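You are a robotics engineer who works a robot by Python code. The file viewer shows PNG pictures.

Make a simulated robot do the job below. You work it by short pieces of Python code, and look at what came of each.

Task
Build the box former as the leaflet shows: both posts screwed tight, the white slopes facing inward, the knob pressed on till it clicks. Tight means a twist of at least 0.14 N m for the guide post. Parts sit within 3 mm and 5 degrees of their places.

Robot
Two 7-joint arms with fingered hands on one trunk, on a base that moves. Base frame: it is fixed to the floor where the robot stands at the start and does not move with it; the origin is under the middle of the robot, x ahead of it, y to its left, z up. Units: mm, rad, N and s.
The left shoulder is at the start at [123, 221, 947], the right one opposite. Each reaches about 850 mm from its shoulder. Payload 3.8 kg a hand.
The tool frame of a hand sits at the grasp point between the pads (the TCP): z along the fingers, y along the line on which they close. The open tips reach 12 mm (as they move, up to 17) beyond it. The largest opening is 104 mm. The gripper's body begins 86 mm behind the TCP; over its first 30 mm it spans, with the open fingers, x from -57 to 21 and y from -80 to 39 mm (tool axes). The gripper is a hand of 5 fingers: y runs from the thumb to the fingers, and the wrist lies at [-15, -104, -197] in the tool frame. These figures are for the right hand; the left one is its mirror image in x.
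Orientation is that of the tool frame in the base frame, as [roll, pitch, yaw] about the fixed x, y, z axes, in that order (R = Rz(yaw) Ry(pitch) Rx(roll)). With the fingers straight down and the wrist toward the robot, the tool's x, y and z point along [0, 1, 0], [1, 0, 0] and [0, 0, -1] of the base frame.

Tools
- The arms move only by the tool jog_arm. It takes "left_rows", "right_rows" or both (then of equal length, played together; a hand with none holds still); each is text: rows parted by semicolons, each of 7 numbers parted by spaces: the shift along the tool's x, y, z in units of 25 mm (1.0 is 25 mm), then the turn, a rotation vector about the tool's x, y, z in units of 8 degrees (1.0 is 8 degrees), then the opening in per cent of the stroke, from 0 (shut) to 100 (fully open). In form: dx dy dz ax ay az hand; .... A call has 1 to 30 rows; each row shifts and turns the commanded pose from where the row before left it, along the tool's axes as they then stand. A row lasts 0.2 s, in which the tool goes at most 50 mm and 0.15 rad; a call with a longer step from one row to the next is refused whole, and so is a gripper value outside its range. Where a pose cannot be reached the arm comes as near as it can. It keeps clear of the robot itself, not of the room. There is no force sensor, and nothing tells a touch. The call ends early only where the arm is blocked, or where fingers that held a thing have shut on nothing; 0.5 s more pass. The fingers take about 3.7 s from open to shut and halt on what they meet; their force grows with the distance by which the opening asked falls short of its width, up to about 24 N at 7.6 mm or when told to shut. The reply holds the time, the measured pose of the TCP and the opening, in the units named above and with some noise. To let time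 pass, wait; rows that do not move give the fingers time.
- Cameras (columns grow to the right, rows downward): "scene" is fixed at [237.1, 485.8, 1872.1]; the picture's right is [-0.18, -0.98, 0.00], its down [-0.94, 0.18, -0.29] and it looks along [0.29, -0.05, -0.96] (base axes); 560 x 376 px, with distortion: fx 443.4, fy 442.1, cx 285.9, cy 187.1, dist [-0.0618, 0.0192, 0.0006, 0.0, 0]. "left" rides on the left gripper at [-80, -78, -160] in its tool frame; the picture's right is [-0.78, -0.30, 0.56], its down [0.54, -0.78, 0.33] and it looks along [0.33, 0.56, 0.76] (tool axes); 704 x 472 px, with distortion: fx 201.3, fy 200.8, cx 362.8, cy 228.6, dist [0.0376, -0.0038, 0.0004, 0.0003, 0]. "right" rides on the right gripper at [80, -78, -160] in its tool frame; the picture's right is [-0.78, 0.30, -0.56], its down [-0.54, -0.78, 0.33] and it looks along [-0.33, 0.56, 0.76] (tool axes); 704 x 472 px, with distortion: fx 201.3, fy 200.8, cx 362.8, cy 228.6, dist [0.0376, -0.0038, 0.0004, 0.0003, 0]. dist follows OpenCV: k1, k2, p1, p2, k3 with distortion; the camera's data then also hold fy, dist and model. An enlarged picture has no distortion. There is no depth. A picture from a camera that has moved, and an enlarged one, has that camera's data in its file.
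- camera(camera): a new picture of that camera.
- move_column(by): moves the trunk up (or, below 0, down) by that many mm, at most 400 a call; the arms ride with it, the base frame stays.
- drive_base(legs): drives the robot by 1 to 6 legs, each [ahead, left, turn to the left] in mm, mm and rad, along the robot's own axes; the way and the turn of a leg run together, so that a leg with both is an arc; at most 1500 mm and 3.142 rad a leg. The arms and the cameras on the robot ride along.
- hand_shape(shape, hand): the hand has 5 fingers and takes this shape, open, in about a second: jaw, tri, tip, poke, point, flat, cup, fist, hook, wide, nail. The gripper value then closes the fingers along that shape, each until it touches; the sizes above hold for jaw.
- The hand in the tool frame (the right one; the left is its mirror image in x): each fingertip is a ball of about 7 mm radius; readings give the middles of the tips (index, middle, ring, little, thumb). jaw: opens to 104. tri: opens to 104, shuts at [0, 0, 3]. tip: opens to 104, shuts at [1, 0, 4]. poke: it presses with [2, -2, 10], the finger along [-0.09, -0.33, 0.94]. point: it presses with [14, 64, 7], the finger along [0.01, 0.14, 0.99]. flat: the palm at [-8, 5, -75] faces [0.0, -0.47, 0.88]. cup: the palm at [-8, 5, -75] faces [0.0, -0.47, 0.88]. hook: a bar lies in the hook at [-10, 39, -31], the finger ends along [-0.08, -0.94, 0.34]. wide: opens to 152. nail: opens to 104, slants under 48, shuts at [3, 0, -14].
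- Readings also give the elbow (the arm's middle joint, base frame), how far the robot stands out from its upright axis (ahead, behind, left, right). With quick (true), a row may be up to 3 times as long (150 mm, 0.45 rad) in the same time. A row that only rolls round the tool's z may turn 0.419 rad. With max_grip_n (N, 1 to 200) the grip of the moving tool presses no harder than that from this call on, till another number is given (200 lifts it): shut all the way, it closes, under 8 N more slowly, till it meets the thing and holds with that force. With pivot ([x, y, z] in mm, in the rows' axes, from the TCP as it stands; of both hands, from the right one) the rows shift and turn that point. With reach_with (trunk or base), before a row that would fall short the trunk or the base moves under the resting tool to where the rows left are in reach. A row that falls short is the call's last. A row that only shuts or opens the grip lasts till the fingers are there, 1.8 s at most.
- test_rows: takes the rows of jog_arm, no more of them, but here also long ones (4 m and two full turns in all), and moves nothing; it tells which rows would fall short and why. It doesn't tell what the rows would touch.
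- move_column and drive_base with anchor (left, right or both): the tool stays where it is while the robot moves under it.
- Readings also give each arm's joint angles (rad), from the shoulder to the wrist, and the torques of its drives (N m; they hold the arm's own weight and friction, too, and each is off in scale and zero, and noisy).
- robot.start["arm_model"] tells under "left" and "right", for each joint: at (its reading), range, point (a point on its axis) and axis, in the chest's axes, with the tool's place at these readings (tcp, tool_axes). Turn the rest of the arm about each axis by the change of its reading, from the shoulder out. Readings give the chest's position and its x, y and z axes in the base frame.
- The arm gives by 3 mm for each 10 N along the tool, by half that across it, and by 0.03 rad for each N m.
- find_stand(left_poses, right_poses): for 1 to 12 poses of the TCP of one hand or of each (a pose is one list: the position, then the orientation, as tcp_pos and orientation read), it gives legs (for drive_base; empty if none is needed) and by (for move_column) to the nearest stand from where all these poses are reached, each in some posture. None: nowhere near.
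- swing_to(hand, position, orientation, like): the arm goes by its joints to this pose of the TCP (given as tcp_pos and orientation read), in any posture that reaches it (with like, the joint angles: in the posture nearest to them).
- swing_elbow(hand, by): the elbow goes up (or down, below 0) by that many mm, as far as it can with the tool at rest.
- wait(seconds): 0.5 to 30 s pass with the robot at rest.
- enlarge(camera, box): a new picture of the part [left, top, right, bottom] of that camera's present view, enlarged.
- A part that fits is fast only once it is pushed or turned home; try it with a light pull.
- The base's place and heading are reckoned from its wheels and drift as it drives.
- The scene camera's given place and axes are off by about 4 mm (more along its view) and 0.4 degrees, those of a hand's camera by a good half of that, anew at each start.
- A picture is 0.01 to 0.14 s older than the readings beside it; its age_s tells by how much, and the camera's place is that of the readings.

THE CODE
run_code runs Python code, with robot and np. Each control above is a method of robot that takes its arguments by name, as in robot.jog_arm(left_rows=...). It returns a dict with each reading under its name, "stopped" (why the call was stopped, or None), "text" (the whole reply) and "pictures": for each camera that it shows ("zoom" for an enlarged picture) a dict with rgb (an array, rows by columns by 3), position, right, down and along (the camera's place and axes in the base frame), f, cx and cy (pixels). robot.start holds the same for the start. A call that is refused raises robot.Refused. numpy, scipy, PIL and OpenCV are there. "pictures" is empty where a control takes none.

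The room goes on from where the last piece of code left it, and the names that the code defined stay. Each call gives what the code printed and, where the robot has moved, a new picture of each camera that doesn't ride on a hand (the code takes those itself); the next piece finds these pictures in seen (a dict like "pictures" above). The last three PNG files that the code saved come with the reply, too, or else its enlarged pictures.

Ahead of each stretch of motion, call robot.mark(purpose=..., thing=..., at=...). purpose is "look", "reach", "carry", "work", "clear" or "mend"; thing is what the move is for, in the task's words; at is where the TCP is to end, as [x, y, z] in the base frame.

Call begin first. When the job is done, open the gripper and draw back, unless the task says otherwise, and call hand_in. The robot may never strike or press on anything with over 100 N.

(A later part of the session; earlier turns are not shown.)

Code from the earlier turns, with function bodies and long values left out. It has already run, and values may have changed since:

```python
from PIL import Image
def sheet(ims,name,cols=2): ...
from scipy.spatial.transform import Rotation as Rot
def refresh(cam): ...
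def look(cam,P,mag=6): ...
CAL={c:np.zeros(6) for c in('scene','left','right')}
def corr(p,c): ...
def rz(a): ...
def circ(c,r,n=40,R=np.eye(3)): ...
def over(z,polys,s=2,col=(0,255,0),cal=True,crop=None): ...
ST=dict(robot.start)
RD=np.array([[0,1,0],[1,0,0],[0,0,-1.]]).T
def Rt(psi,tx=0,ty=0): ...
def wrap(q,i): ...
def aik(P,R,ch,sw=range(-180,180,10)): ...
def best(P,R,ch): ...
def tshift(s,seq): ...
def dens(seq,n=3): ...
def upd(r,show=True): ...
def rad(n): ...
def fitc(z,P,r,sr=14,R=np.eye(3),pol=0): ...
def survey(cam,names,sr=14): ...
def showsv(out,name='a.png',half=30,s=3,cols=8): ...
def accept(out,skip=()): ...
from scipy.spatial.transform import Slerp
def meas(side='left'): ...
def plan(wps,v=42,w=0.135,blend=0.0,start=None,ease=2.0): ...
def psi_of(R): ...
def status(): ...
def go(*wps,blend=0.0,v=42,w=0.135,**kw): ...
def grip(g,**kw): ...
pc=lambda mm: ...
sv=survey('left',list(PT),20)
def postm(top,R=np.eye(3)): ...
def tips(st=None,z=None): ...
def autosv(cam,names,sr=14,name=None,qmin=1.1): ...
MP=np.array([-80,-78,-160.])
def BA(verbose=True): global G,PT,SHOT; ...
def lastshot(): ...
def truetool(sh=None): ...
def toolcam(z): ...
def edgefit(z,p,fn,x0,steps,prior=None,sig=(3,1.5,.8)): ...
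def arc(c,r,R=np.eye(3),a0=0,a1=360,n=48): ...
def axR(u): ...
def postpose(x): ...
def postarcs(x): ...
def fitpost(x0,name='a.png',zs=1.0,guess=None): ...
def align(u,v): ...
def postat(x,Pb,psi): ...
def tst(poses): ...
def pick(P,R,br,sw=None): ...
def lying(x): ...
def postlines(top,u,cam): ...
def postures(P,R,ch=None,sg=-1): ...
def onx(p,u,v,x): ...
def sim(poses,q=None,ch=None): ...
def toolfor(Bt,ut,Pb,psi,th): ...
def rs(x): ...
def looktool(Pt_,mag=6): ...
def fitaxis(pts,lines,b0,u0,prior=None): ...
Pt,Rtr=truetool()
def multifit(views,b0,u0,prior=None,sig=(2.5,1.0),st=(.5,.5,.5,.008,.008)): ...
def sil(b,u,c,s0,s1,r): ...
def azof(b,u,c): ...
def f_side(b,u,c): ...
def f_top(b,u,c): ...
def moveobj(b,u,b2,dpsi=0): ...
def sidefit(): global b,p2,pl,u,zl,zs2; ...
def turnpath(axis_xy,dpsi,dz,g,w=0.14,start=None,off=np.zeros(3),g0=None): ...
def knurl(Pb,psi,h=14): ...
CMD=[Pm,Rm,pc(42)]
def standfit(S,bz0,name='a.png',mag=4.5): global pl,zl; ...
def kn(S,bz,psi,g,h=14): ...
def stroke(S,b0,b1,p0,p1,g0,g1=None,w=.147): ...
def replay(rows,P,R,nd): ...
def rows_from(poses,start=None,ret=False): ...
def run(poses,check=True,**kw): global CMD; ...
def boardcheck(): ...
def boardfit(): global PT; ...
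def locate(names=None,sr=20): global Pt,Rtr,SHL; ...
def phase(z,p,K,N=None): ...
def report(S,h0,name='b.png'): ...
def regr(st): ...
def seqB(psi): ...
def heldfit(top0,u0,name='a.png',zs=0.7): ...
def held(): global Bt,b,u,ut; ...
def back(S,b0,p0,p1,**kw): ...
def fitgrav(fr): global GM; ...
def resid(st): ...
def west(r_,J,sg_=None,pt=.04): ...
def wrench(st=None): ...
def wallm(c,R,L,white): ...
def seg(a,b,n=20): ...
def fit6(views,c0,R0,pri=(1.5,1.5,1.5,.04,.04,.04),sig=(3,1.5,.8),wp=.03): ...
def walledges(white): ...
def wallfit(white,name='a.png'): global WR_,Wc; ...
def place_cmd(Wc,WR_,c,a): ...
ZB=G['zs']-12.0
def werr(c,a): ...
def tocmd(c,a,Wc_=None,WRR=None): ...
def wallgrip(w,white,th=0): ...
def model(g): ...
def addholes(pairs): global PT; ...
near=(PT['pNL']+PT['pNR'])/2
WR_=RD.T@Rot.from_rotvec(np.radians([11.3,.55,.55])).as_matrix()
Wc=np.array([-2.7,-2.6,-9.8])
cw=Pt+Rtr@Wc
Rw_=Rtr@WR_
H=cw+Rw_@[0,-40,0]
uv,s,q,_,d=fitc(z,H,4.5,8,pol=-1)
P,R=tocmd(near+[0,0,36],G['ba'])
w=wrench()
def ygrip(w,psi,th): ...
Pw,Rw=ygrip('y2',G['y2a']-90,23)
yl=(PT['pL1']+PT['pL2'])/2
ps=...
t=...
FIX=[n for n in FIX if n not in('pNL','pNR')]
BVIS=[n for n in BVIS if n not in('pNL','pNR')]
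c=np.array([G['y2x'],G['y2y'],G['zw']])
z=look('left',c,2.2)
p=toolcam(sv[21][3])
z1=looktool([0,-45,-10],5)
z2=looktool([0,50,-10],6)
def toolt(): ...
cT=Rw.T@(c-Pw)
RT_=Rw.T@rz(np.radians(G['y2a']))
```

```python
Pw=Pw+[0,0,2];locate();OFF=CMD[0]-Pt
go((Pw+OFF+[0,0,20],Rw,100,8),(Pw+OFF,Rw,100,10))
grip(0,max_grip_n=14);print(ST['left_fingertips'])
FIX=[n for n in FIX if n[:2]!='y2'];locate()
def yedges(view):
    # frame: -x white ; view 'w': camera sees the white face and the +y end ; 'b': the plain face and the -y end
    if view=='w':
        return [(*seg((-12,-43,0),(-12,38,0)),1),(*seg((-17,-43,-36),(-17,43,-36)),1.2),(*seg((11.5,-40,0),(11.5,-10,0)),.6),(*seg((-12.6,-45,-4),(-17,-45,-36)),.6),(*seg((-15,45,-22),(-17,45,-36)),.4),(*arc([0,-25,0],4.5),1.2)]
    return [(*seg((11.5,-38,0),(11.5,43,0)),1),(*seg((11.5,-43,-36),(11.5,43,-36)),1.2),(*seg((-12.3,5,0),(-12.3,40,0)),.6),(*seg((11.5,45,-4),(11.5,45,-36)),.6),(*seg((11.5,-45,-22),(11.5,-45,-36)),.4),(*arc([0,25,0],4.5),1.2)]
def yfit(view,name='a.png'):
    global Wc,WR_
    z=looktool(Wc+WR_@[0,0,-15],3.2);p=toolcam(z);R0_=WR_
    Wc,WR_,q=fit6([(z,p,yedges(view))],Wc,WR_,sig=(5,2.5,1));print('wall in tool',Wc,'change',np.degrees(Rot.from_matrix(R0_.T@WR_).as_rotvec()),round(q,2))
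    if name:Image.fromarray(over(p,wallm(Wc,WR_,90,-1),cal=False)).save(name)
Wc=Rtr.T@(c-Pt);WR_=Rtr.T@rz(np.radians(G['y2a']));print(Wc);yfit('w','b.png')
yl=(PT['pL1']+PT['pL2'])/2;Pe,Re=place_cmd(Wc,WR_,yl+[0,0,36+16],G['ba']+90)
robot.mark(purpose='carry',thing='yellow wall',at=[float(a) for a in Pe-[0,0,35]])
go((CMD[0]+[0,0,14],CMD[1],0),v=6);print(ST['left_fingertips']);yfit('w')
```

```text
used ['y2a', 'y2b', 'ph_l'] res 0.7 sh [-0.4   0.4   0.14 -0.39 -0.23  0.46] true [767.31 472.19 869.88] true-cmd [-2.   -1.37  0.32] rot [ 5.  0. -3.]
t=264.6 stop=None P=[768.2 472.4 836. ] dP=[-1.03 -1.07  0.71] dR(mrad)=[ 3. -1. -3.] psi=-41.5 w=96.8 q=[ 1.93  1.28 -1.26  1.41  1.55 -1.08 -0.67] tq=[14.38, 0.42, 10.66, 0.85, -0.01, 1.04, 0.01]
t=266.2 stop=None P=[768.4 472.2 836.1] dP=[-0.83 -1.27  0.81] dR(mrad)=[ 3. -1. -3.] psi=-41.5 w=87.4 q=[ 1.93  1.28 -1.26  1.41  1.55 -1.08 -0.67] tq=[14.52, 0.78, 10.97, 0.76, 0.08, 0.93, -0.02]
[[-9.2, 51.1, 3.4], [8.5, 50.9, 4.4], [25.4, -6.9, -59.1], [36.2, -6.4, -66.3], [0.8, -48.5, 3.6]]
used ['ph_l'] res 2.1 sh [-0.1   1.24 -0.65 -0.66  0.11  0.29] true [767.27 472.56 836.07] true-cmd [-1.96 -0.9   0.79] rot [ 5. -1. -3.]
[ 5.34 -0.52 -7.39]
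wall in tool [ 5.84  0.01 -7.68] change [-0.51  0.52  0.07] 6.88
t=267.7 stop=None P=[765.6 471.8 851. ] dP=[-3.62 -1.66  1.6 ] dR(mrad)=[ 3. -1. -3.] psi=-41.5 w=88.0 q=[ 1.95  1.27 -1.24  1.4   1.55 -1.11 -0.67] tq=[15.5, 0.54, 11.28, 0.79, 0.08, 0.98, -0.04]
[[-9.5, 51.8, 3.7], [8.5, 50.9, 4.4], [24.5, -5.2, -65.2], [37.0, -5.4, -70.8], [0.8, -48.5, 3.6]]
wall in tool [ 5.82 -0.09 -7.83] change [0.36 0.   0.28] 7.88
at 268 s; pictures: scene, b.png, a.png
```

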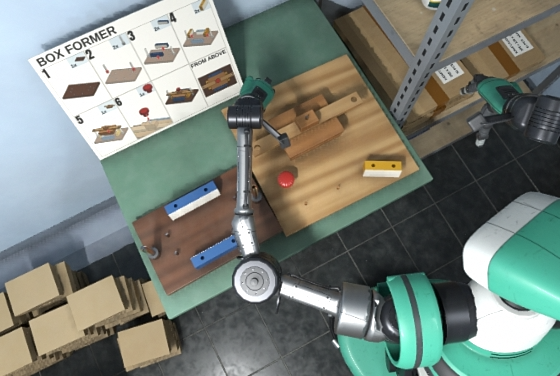

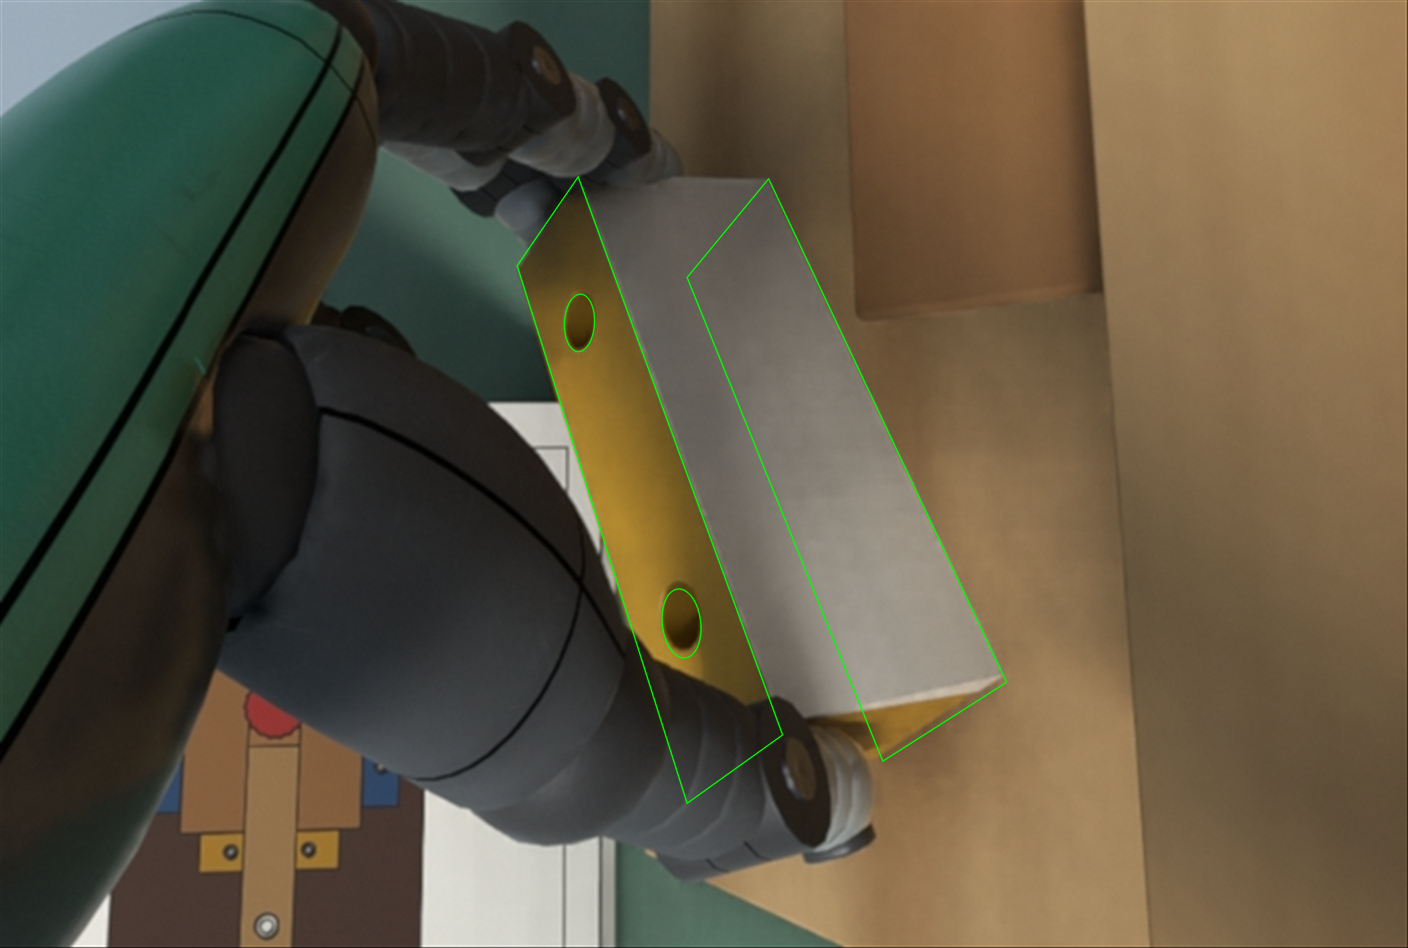

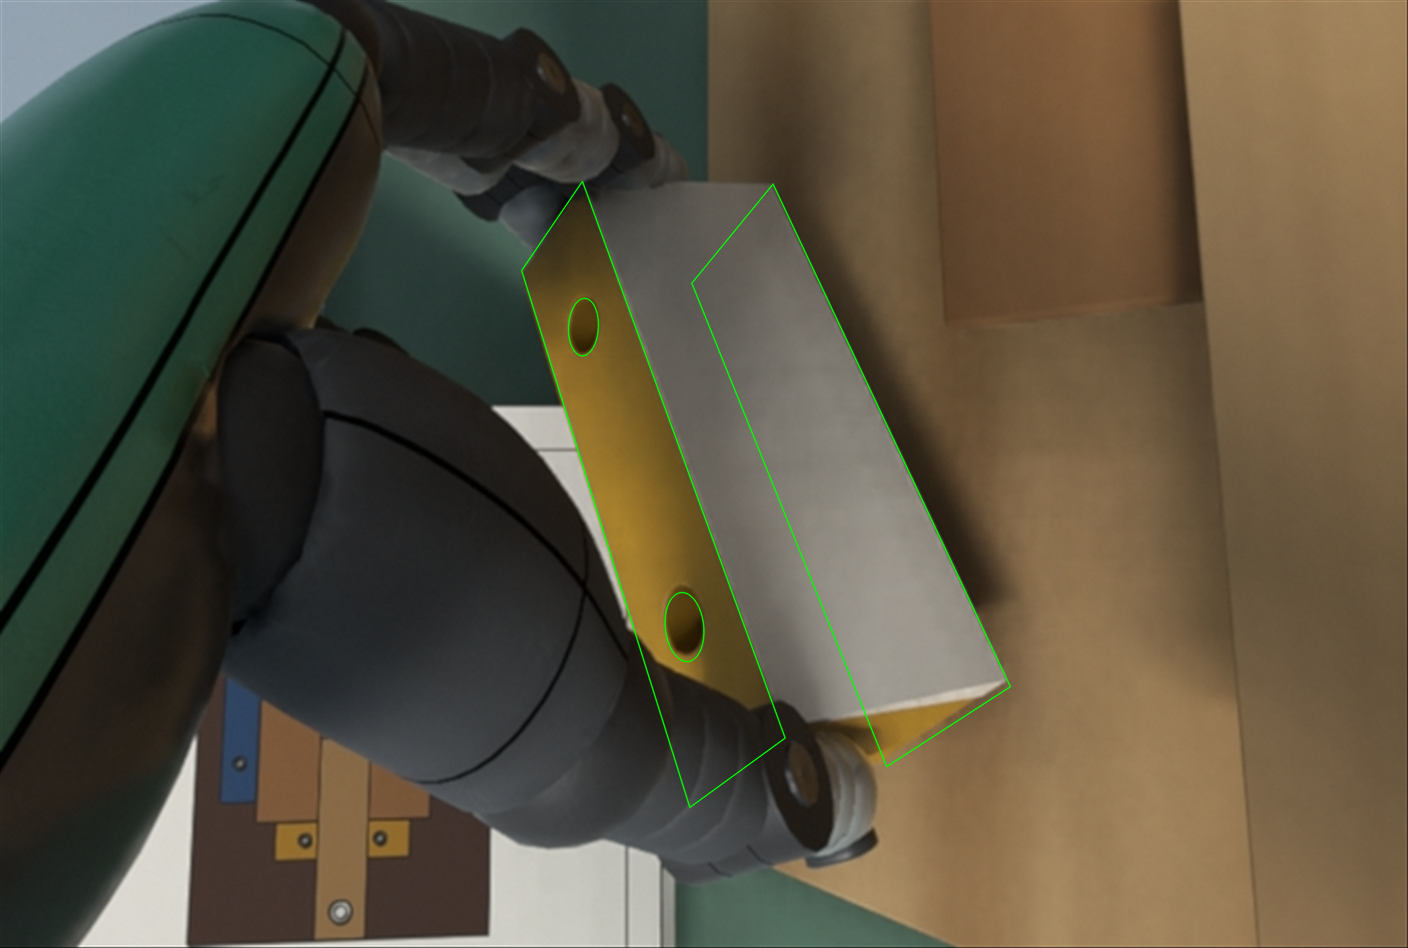

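```python
import inspect
robot.mark(purpose='carry',thing='yellow wall',at=[float(v) for v in Pe-[0,0,36]])
P0=CMD[0].copy();R0=CMD[1].copy();Ph=Pe+[2,1,0]
sl=Slerp([0,1],Rot.from_matrix([R0,Re]))
pp=plan([(np.r_[P0[:2],905],R0,0,25),(np.r_[P0[:2]*.8+Ph[:2]*.2,945],sl(.2).as_matrix(),0),(np.r_[Ph[:2],950],Re,0),(Ph,Re,0,18)],blend=1.2)
print(len(pp),tst(pp)); print(np.round([p[0] for p in pp]))
run(pp)
boardfit();locate();yfit('w');a=G['ba']+90;yl=(PT['pL1']+PT['pL2'])/2;werr(yl,a);print(wrench())
```

```text
18 ok
[[769. 473. 855.]
 [769. 473. 874.]
 [764. 478. 897.]
 [747. 491. 918.]
 [720. 512. 934.]
 [689. 536. 943.]
 [657. 561. 946.]
 [625. 586. 947.]
 [593. 611. 947.]
 [561. 636. 948.]
 [529. 661. 949.]
 [496. 686. 949.]
 [472. 705. 946.]
 [459. 715. 935.]
 [457. 716. 919.]
 [457. 716. 901.]
 [457. 716. 888.]
 [457. 716. 884.]]
t=271.6 stop=None P=[456.5 716.2 884.7] dP=[-0.67 -0.36  0.83] dR(mrad)=[-1. -6. -4.] psi=19.1 w=88.0 q=[ 2.18  2.1  -1.29  1.85  1.18 -1.41 -0.06] tq=[1.01, -2.33, 10.87, 0.24, -0.54, 0.85, -0.06]
board moved [-3.98 -9.59  1.87] n 5 res 0.36
used ['pR1', 'pR2', 'bFL', 'bFR', 'bNL', 'bNR'] res 1.5 sh [-0.93  0.54 -0.    1.17 -1.81  1.24] true [455.85 716.2  884.68] true-cmd [-1.33 -0.36  0.81] rot [-0. -4. -6.]
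wall in tool [ 5.37 -0.09 -7.67] change [-0.38 -1.62 -0.59] 7.93
bottom - target (board axes) [ 1.16 -0.54 16.73] rot deg [-0.24 -1.53 -0.59]
[-1.14 -0.41  1.15 -0.02 -0.02 -0.02]
at 272 s; pictures: scene, a.png
```

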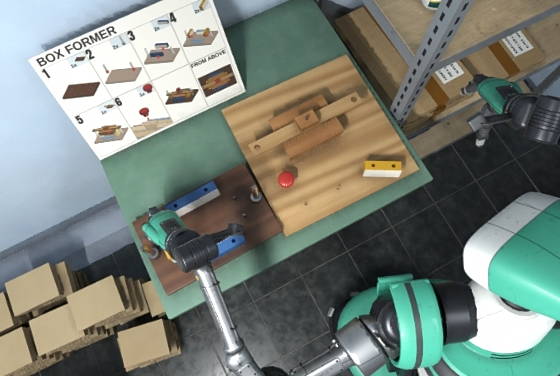

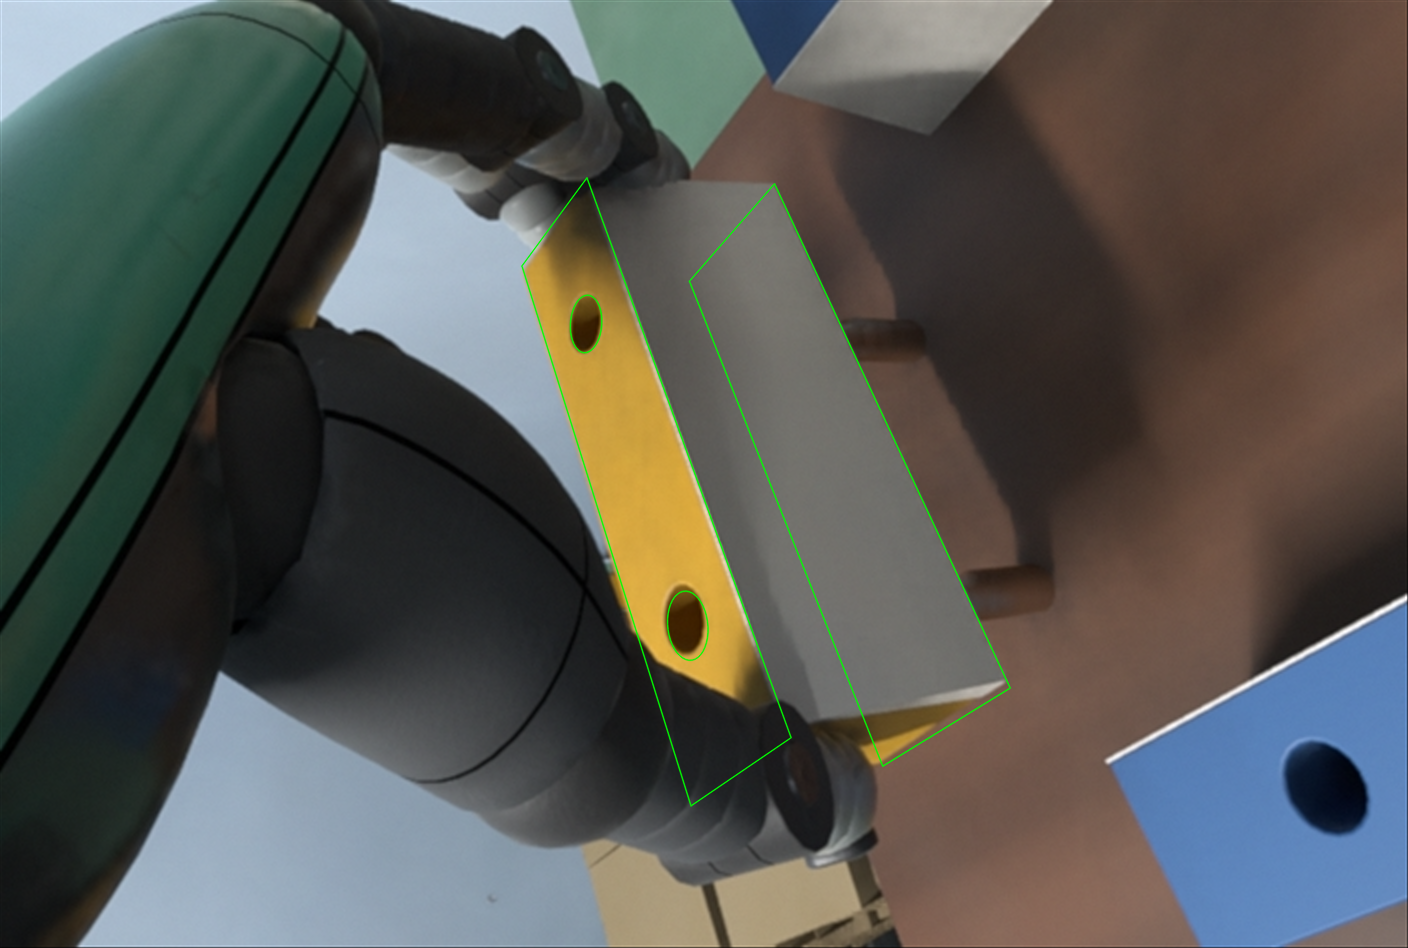

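```python
z=looktool(Wc+WR_@[0,0,-15],3.2);p=toolcam(z)
E=[(*arc([0,25,0],4.5),2),(*arc([0,-25,0],4.5),2),(*seg([-17,-42,-36],[-17,42,-36],30),1.5),(*seg([-11.2,-36,0],[-11.2,30,0],30),1),(*seg([11.5,-10,0],[11.5,42,0],30),1),(*seg([-15,-45,-36],[8,-45,-36]),.5),(*seg([-14.5,45,-18],[-16.9,45,-35]),.5)]
for wp in (.03,.005):
    c_,R_,q=fit6([(z,p,E)],Wc,WR_,sig=(4,2,1),wp=wp);print(c_,np.degrees(Rot.from_matrix(WR_.T@R_).as_rotvec()),q, (c_+R_@[0,0,-36])-(Wc+WR_@[0,0,-36]))
Image.fromarray(over(p,wallm(c_,R_,90,-1),cal=False)).save('a.png')
```

```text
[ 5.19  0.13 -8.3 ] [1.59 0.04 1.44] 14.143291095558792 [-0.21 -0.78 -0.64]
[ 5.14  0.09 -8.39] [ 1.67 -0.    1.54] 14.172089244190518 [-0.24 -0.87 -0.73]
at 272 s; pictures: a.png
```

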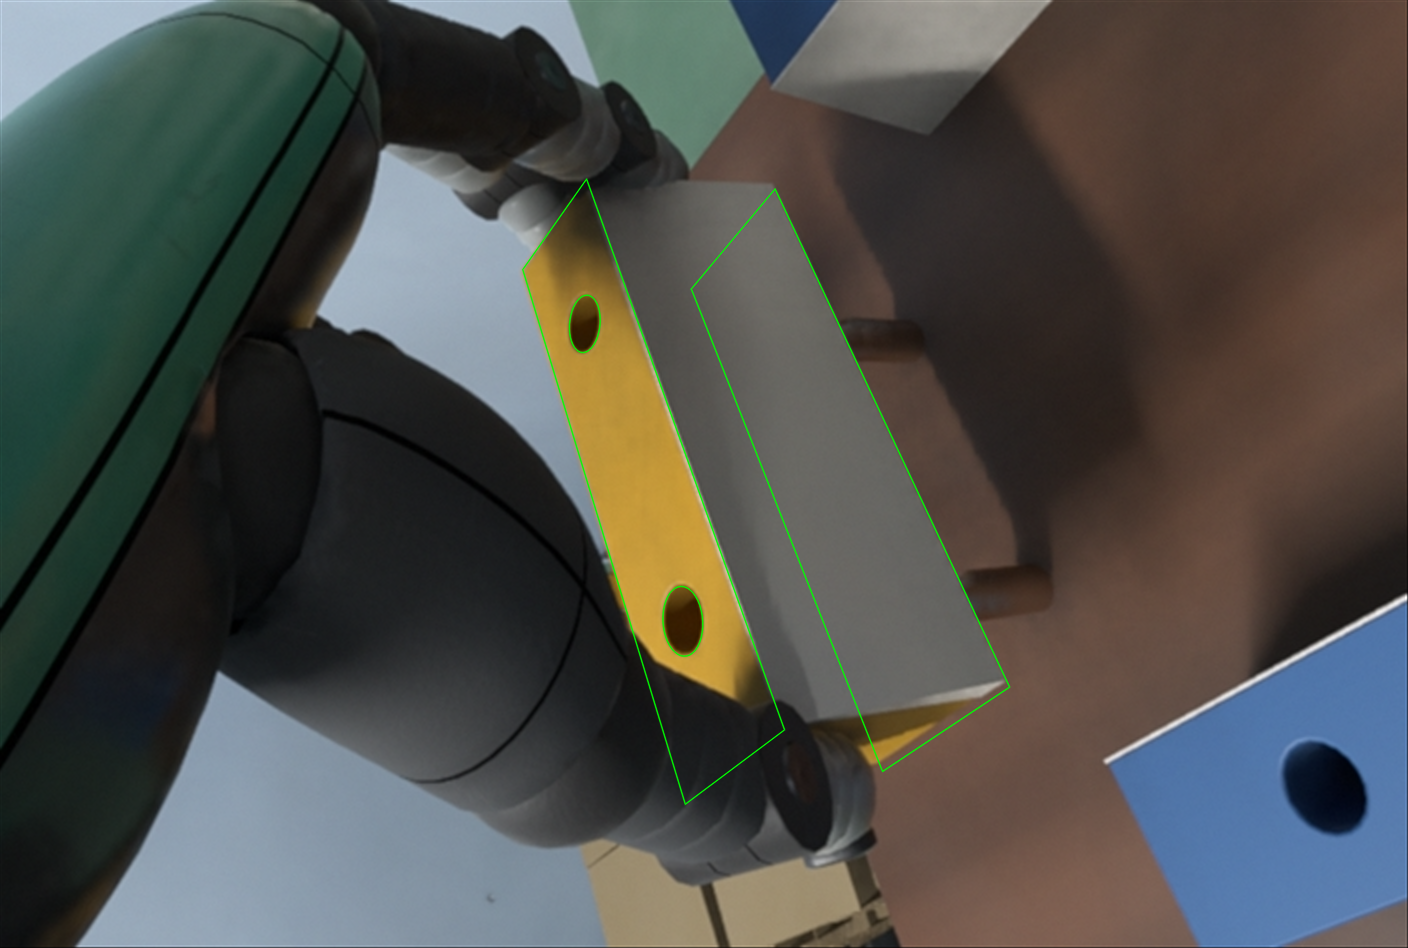

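```python
for h in (44,44.5,45):
  for wb in (-16.5,-17,-17.5):
    E=[(*arc([0,25,0],4.5),2),(*arc([0,-25,0],4.5),2),(*seg([wb,-42,-36],[wb,42,-36],30),1.5),(*seg([-11.3,-36,0],[-11.3,30,0],30),1),(*seg([11.3,-42,0],[11.3,-10,0],30),1),(*seg([-15,h,-36],[8,h,-36]),.5),(*seg([-13.6,-h,-12],[wb,-h,-35]),.5),(*seg([wb+2.4,h,-18],[wb,h,-35]),.5),(*seg([-9,-h,0],[10,-h,0]),.5)]
    c_,R_,q=fit6([(z,p,E)],Wc,WR_,sig=(3,1.5,.8),wp=.03);print(h,wb,c_,np.degrees(Rot.from_matrix(WR_.T@R_).as_rotvec()),round(q,2), (c_+R_@[0,0,-36])-(Wc+WR_@[0,0,-36]))
pw=corr(z,CAL['left']+SHL)
Image.fromarray(over(pw,[circ(np.r_[PT[n][:2],zz],4) for n in('pL1','pL2') for zz in (ZB,841)],cal=False)).save('a.png')
```

```text
44 -16.5 [ 5.07  0.15 -8.49] [1.26 1.   1.27] 14.99 [-0.89 -0.55 -1.07]
44 -17 [ 5.24  0.21 -8.23] [1.28 0.16 1.19] 14.94 [-0.23 -0.51 -0.6 ]
44 -17.5 [ 5.46  0.36 -7.9 ] [ 1.25 -0.56  1.08] 14.72 [ 0.41 -0.34 -0.09]
44.5 -16.5 [ 5.47  0.56 -7.71] [0.98 1.48 1.02] 15.44 [-0.76  0.04 -0.39]
44.5 -17 [ 5.68  0.69 -7.39] [0.91 0.75 0.9 ] 15.51 [-0.13  0.2   0.1 ]
44.5 -17.5 [ 5.89  0.83 -7.03] [0.84 0.03 0.74] 15.39 [0.5  0.39 0.64]
45 -16.5 [ 5.88  1.   -6.92] [0.91 1.81 1.07] 15.37 [-0.54  0.53  0.31]
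45 -17 [ 6.12  1.16 -6.51] [0.77 1.1  0.86] 15.6 [0.11 0.77 0.9 ]
45 -17.5 [ 6.35  1.29 -6.17] [0.68 0.4  0.69] 15.66 [0.74 0.96 1.41]
at 272 s; pictures: a.png
```

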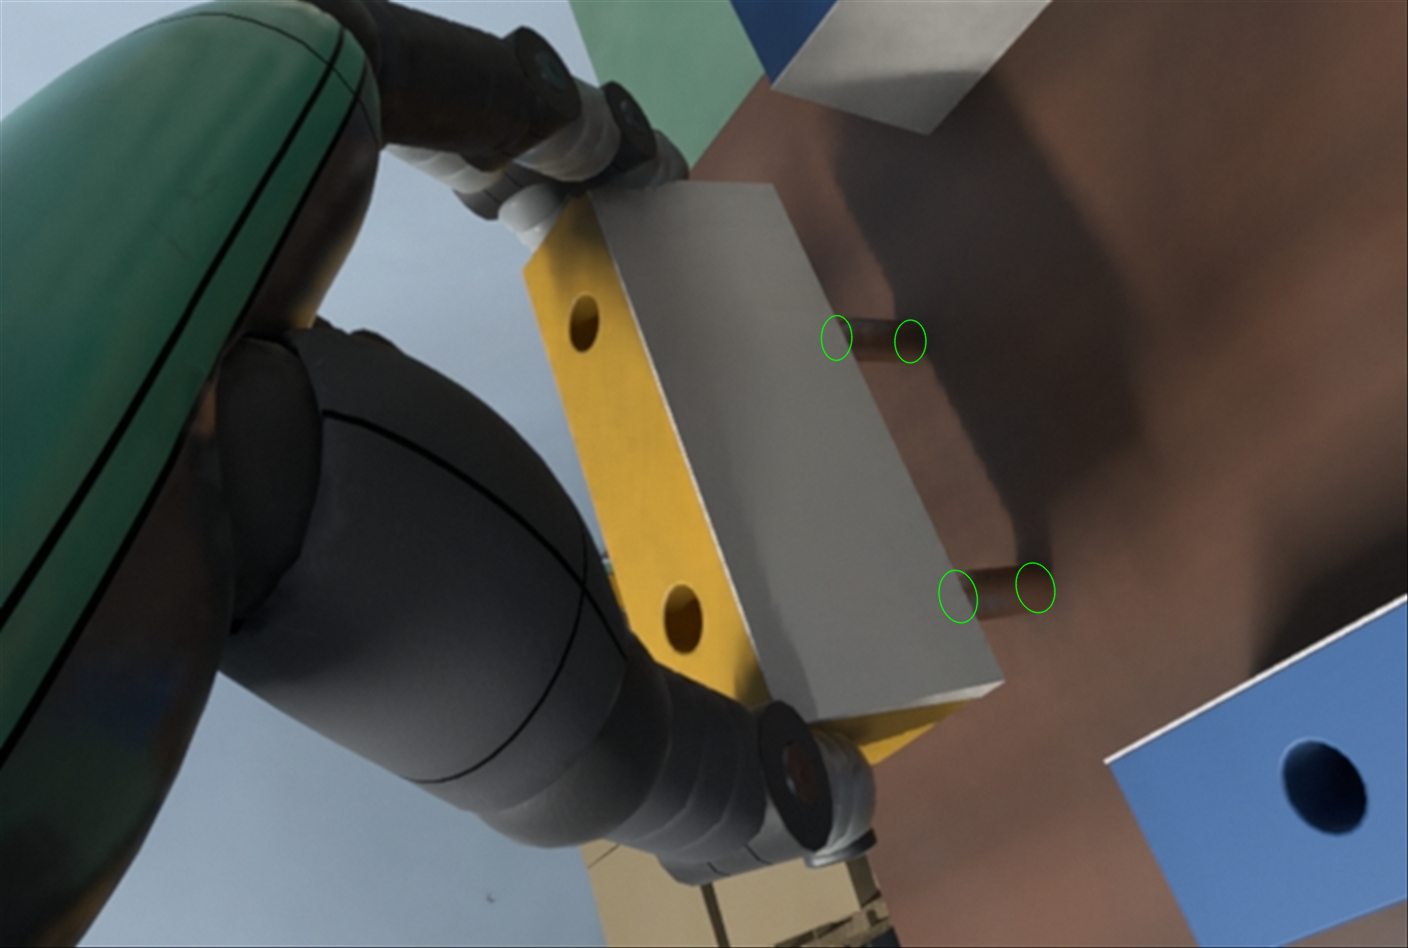

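```python
h,wb=44.7,-17.1
E=[(*arc([0,25,0],4.5),2),(*arc([0,-25,0],4.5),2),(*seg([wb,-42,-36],[wb,42,-36],30),1.5),(*seg([-11.3,-36,0],[-11.3,30,0],30),1),(*seg([11.3,-42,0],[11.3,-10,0],30),1),(*seg([-15,h,-36],[8,h,-36]),.5),(*seg([-13.6,-h,-12],[wb,-h,-35]),.5),(*seg([wb+2.4,h,-18],[wb,h,-35]),.5),(*seg([-9,-h,0],[10,-h,0]),.5)]
Wc,WR_,q=fit6([(z,p,E)],Wc,WR_,sig=(3,1.5,.8),wp=.03);werr(yl,a)
P,R=tocmd(yl+[0,0,36],a);print(P,CMD[0])
go((P+[0,0,4],R,0,7),(P-[0,0,9],R,0,4));w_=wrench();print(w_)
if w_[2]>-6:
    go((P-[0,0,20.3],R,0,5));print(wrench())
    locate();yfit('w');werr(np.r_[yl[:2],ZB],a)
```

```text
bottom - target (board axes) [ 1.43 -1.03 16.28] rot deg [ 0.55 -0.77  0.22]
[456.3  715.12 867.61] [457.17 716.56 883.87]
t=273.3 stop=None P=[454.4 714.4 859.3] dP=[-2.05 -0.83  0.91] dR(mrad)=[ 5.  1. -2.] psi=19.0 w=88.0 q=[ 2.19  2.14 -1.37  1.89  1.16 -1.34 -0.04] tq=[0.03, -2.01, 10.91, 0.46, -0.83, 0.89, -0.02]
[-0.95  0.09  1.07 -0.01 -0.02  0.06]
t=274.5 stop=None P=[454.9 713.6 849.2] dP=[-1.61 -1.4   1.77] dR(mrad)=[7. 1. 0.] psi=19.2 w=86.8 q=[ 2.19  2.15 -1.4   1.9   1.15 -1.31 -0.02] tq=[-0.66, -2.91, 9.56, 0.39, -0.31, 0.78, 0.0]
[ 0.42 -0.18 -2.49 -0.01 -0.02  0.  ]
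used ['pR1', 'pR2', 'bFL', 'bFR', 'bNL'] res 2.7 sh [-1.37  1.65 -1.24 -0.38  0.02  1.17] true [454.93 714.83 849.78] true-cmd [-1.58 -0.18  2.35] rot [ 9.  1. -1.]
wall in tool [ 5.52 -0.18 -7.88] change [-1.17 -0.25 -0.78] 8.05
bottom - target (board axes) [-0.19  0.44  0.87] rot deg [-1.07 -0.82 -0.53]
at 275 s; pictures: scene, a.png
```

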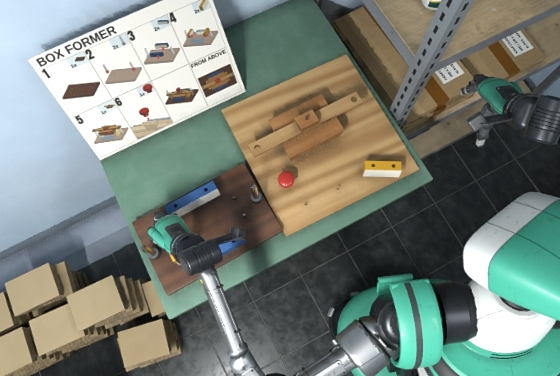

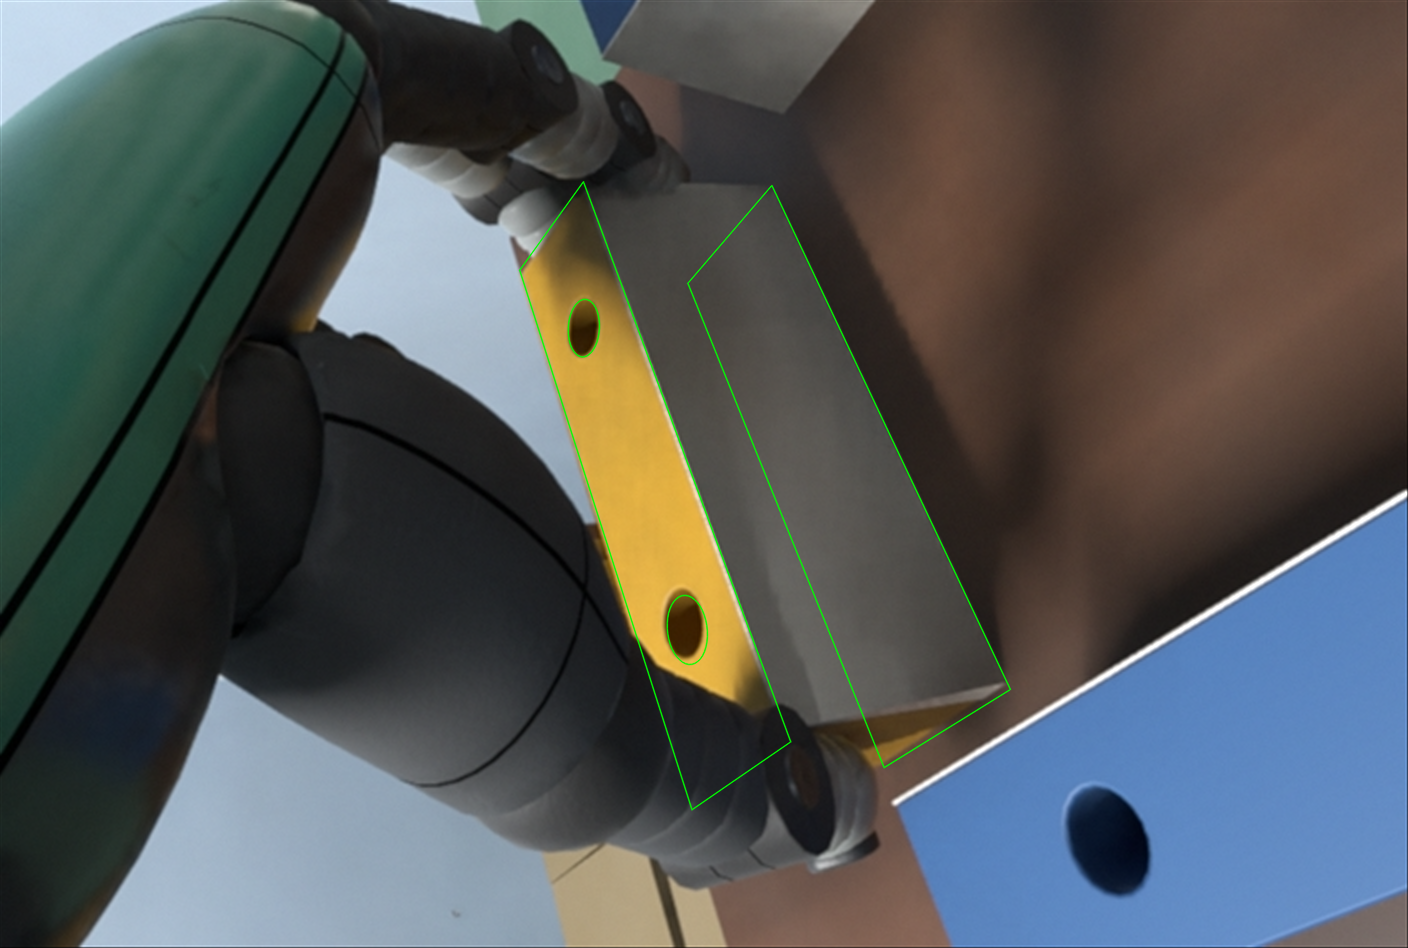

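```python
Pg,Rg=ygrip('y1',G['y1a']+90,0);Pg=Pg+[0,0,2];print(Pg)
P0=CMD[0].copy();R0=CMD[1].copy();sl=Slerp([0,1],Rot.from_matrix([R0,Rg]))
up=plan([(P0+[0,0,45],R0,100,18)],start=[P0,R0,100])
S1=[P0+[0,0,45],R0,100]
Ph=Pg+[2,1,42]
pp=plan([(np.r_[P0[:2],925],R0,100,30),(np.r_[P0[:2]*.85+Ph[:2]*.15,962],sl(.15).as_matrix(),100),(np.r_[P0[:2]*.35+Ph[:2]*.65,962],sl(.7).as_matrix(),100),(np.r_[Ph[:2],915],Rg,100),(Ph,Rg,100,20)],blend=1.2,start=S1)
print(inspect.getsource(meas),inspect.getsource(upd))
Pr,Rr=meas('right')[:2];print(Pr)
def rrows(n,d,m=12):
    s=np.clip(np.arange(1,n+1)/m,0,1);s=s*s*(3-2*s)
    return rows_from([(Pr+np.array(d)*k,Rr,100) for k in s],start=[Pr,Rr,100])
full=[up[-1]]+pp
for d in ([-40,-130,0],[-60,-150,0],[-20,-110,0]):
    print(d,len(full),robot.test_rows(left_rows=rows_from(full+[(Pg,Rg,100)]),right_rows=rrows(len(full)+1,d))['text'][:500])
print(np.round([p[0] for p in pp]))
```

```text
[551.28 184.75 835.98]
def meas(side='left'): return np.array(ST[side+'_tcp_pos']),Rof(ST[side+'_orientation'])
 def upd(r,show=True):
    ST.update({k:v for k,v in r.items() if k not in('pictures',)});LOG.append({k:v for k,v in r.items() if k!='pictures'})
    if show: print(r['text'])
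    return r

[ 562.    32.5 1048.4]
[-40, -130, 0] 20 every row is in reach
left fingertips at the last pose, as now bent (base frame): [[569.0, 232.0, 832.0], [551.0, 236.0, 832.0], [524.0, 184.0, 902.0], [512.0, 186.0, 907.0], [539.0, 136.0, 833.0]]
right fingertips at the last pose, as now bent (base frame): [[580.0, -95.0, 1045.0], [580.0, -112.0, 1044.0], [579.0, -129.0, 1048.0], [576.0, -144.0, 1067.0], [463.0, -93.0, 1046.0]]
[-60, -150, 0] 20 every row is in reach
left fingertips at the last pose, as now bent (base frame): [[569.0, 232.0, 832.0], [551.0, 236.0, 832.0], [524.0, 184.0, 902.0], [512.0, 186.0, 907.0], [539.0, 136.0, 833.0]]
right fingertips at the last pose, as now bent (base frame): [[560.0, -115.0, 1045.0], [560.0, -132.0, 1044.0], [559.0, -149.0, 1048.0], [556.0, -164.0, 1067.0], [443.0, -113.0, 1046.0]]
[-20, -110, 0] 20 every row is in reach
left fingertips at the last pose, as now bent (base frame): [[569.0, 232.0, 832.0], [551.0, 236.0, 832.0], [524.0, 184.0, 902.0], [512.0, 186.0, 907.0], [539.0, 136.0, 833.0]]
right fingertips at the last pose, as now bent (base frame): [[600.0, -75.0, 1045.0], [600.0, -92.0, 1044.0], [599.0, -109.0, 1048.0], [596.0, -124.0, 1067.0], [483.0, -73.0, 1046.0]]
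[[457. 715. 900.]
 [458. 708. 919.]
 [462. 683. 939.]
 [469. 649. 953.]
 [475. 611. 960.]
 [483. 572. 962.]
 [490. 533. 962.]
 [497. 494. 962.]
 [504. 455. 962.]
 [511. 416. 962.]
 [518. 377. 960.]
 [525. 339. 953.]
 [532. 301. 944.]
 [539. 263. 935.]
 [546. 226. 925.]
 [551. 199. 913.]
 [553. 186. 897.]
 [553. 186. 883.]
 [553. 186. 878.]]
at 275 s; pictures: scene
```

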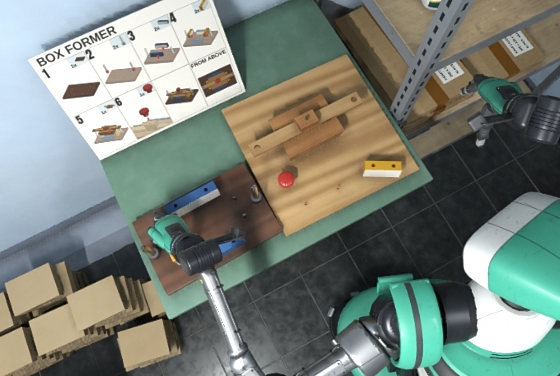

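```python
robot.mark(purpose='clear',thing='yellow wall',at=[float(v) for v in S1[0]])
grip(100);run(up)
robot.mark(purpose='reach',thing='yellow wall',at=[float(v) for v in Pg])
rows,c=rows_from(pp,ret=True);rr=rrows(len(pp),[-40,-130,0])
t=robot.test_rows(left_rows=rows,right_rows=rr)['text'];assert 'fall short' not in t,t
r=upd(robot.jog_arm(left_rows=rows,right_rows=rr),False);CMD=c;status();print(r['stopped'],ST['right_tcp_pos'])
for n in('pL1','pL2'): FIX.remove(n);BVIS.remove(n)
boardfit();addholes([('yL1','pL1'),('yL2','pL2')]);locate()
cw=np.array([G['y1x'],G['y1y'],G['zw']])
z=look('left',cw-[0,0,10],3);pw=corr(z,CAL['left']+SHL)
Image.fromarray(over(pw,wallm(cw,rz(np.radians(G['y1a'])),90,-1),cal=False)).save('a.png')
z=look('scene',np.r_[G['bx'],G['by'],850],3);Image.fromarray(z['rgb']).save('b.png')
```

```text
t=276.1 stop=None P=[455.7 714.7 847.2] dP=[-0.81 -0.3  -0.23] dR(mrad)=[ 5.  1. -2.] psi=19.0 w=96.7 q=[ 2.19  2.15 -1.4   1.9   1.15 -1.31 -0.02] tq=[-0.08, -1.68, 10.59, 0.15, -0.69, 0.53, -0.06]
t=277.8 stop=None P=[455.7 713.7 894.5] dP=[-0.92 -1.21  2.03] dR(mrad)=[ 5.  2. -1.] psi=19.1 w=95.0 q=[ 2.2   2.09 -1.28  1.85  1.18 -1.44 -0.07] tq=[0.18, -2.44, 10.0, 0.7, -0.68, 0.92, 0.01]
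t=282.8 stop=None P=[551.7 185.  877.9] dP=[-1.53 -0.85 -0.17] dR(mrad)=[ 1.  2. -3.] psi=78.2 w=95.0 q=[-0.32  2.56  1.1   2.    1.89 -1.93  2.6 ] tq=[14.39, -0.01, 7.24, -2.72, -0.49, -0.67, -0.04]
None [522.6, -95.9, 1048.1]
board moved [-4.03 -9.62  1.93] n 6 res 0.3
yL1 off pin [-0.63  0.56  0.  ] 3.62
yL2 off pin [-0.6  -0.03  0.  ] 3.65
used ['pR1', 'pR2', 'y1a', 'y1b', 'ph_l', 'ph_r'] res 1.3 sh [-0.76  0.26  0.65 -0.69  1.08  0.96] true [550.13 185.28 878.63] true-cmd [-3.1  -0.56  0.56] rot [ 1.  3. -4.]
at 288 s; pictures: scene, a.png, b.png
```

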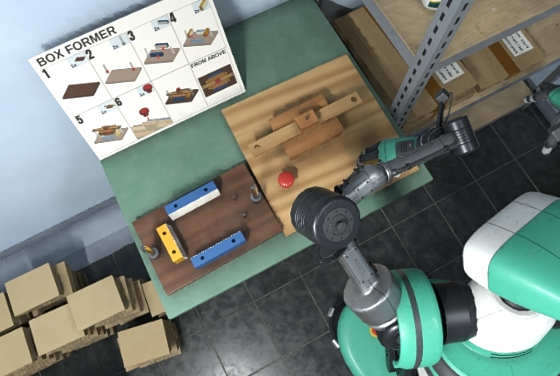

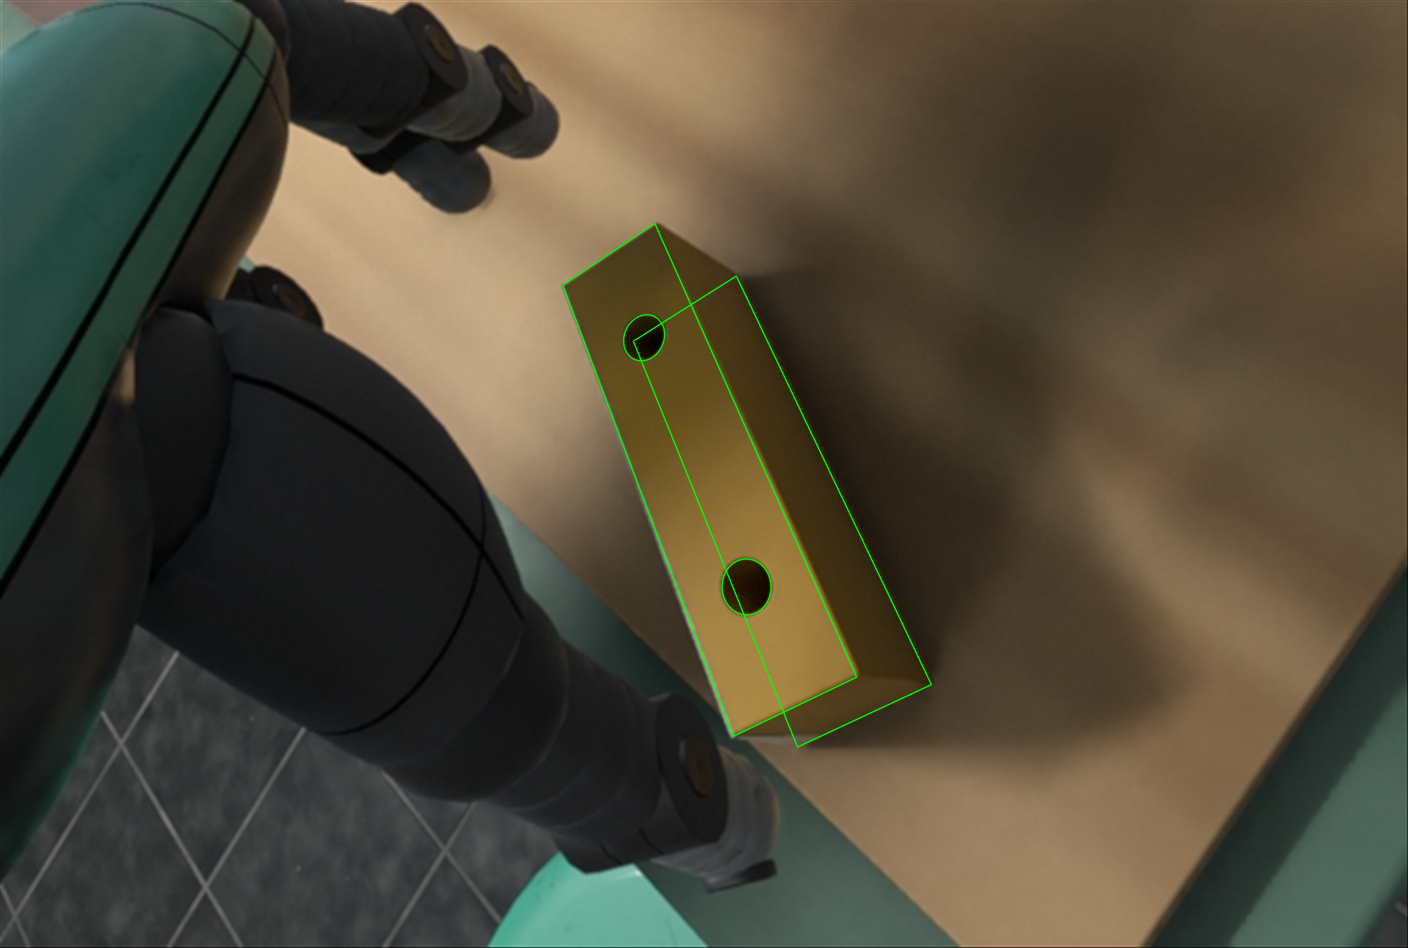

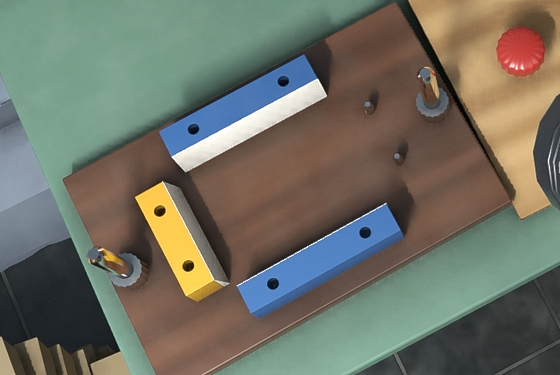

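```python
print([k for k in ST if 'left' in k])
Pm,Rm=meas();tips=np.array(ST['left_fingertips']) if 'left_fingertips' in ST else None
print(tips, None if tips is None else (tips-Pm)@Rm)
yr=(PT['pR1']+PT['pR2'])/2;a=G['ba']-90
Wc=Rg.T@(cw-Pg);WR_=Rg.T@rz(np.radians(G['y1a']))
Pe,Re=place_cmd(Wc,WR_,yr+[0,0,36+16],a);print(Wc,Pe,np.round(Re,2))
sl=Slerp([0,1],Rot.from_matrix([Rg,Re]))
def ycarry(P0,R0,Ph,Re):
    sl=Slerp([0,1],Rot.from_matrix([R0,Re]))
    return plan([(np.r_[P0[:2],890],R0,0,25),(np.r_[P0[:2]*.65+Ph[:2]*.35,968],sl(.35).as_matrix(),0),(np.r_[Ph[:2],972],Re,0),(Ph,Re,0,18)],blend=1.0,start=[P0,R0,0])
pp=ycarry(Pg+[0,0,14],Rg,Pe,Re);print(np.round([p[0] for p in pp]))
print(robot.test_rows(left_rows=rows_from([(Pg,Rg,0)]+pp+[(Pe-[0,0,36],Re,0)]))['text'])
print('post R in tool at the end',Re.T@(np.r_[PT['studR'][:2],922]-(Pe-[0,0,36])))
```

```text
['left_tcp_pos', 'left_orientation', 'left_width', 'left_shape', 'left_fingertips', 'left_joint angles', 'left_joint torques', 'left_elbow', 'trunk travel left (down, up)', "left joints allow a turn about the tool's z of", 'stopped in row 6 (left hand)']
[[ -8.9  58.6   3.1]
 [  9.2  59.2   3.9]
 [ 25.3  -6.9 -55.4]
 [ 35.3  -8.8 -62. ]
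 [ -0.1 -59.4   1.3]] [[ 521.   -239.22  875.7 ]
 [ 503.41 -234.92  874.87]
 [ 473.98 -296.35  934.07]
 [ 463.78 -296.16  940.65]
 [ 488.18 -352.91  877.37]]
[-1.  -0.6 -9. ] [515.92 547.97 884.15] [[-0.34  0.94  0.  ]
 [ 0.94  0.34  0.  ]
 [ 0.    0.   -1.  ]]
[[551. 185. 856.]
 [551. 186. 874.]
 [550. 202. 898.]
 [547. 233. 919.]
 [543. 268. 941.]
 [540. 304. 959.]
 [536. 342. 968.]
 [532. 383. 969.]
 [528. 424. 970.]
 [524. 465. 971.]
 [520. 506. 971.]
 [517. 537. 967.]
 [516. 548. 955.]
 [516. 548. 937.]
 [516. 548. 919.]
 [516. 548. 902.]
 [516. 548. 889.]
 [516. 548. 884.]]
every row is in reach
left fingertips at the last pose, as now bent (base frame): [[573.0, 558.0, 846.0], [568.0, 576.0, 845.0], [500.0, 568.0, 905.0], [494.0, 578.0, 911.0], [458.0, 527.0, 847.0]]
post R in tool at the end [-47.33  -0.6  -73.85]
at 290 s; pictures: scene
```

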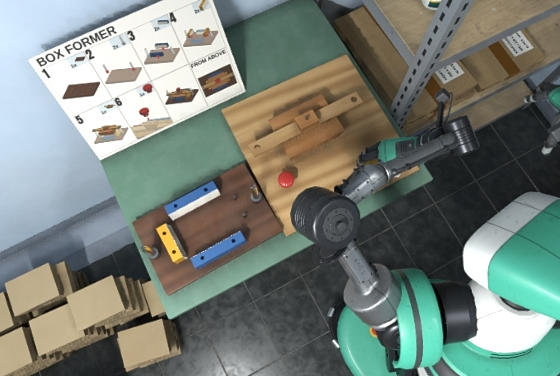

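```python
OFF=CMD[0]-Pt
go((Pg+OFF,Rg,100,14));print(wrench())
grip(0,max_grip_n=14);print(wrench(),ST['left_fingertips'])
robot.mark(purpose='carry',thing='yellow wall',at=[float(v) for v in Pe-[0,0,36]])
go((CMD[0]+[0,0,14],Rg,0,7));print(wrench(),ST['left_fingertips'])
for n in('y1a','y1b'):FIX.remove(n)
yfit('b')
```

```text
t=293.2 stop=None P=[552.2 183.6 836.3] dP=[-1.91 -1.56  0.73] dR(mrad)=[ 1.  2. -3.] psi=78.2 w=95.0 q=[-0.41  2.56  1.08  2.05  1.82 -1.87  2.66] tq=[14.0, 0.12, 7.63, -2.22, -0.54, -0.7, -0.04]
[-0.16  0.08 -0.67  0.01 -0.01  0.02]
t=294.9 stop=None P=[552.1 183.7 836.6] dP=[-2.01 -1.46  1.03] dR(mrad)=[ 3.  1. -3.] psi=78.2 w=88.6 q=[-0.41  2.56  1.08  2.05  1.82 -1.87  2.66] tq=[14.32, 0.84, 7.37, -2.42, -0.46, -0.71, -0.03]
[-0.32 -0.16 -0.31  0.01 -0.    0.04] [[-8.6, 51.6, 4.6], [9.2, 50.8, 3.7], [24.4, -7.3, -60.9], [37.2, -7.6, -66.3], [0.7, -49.9, 3.7]]
t=296.0 stop=None P=[552.2 184.6 848.7] dP=[-1.91 -0.56 -0.87] dR(mrad)=[ 3.  1. -3.] psi=78.2 w=88.0 q=[-0.38  2.56  1.09  2.04  1.84 -1.89  2.64] tq=[14.75, 0.76, 7.77, -2.86, -0.55, -0.85, -0.06]
[-0.38 -0.18  1.56  0.01  0.   -0.01] [[-8.6, 51.6, 4.6], [8.2, 50.0, 3.4], [25.2, -4.4, -64.8], [36.8, -6.0, -69.7], [0.5, -50.1, 2.9]]
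wall in tool [-1.3   0.47 -9.35] change [-0.65  0.13 -0.15] 6.96
at 296 s; pictures: scene, a.png
```

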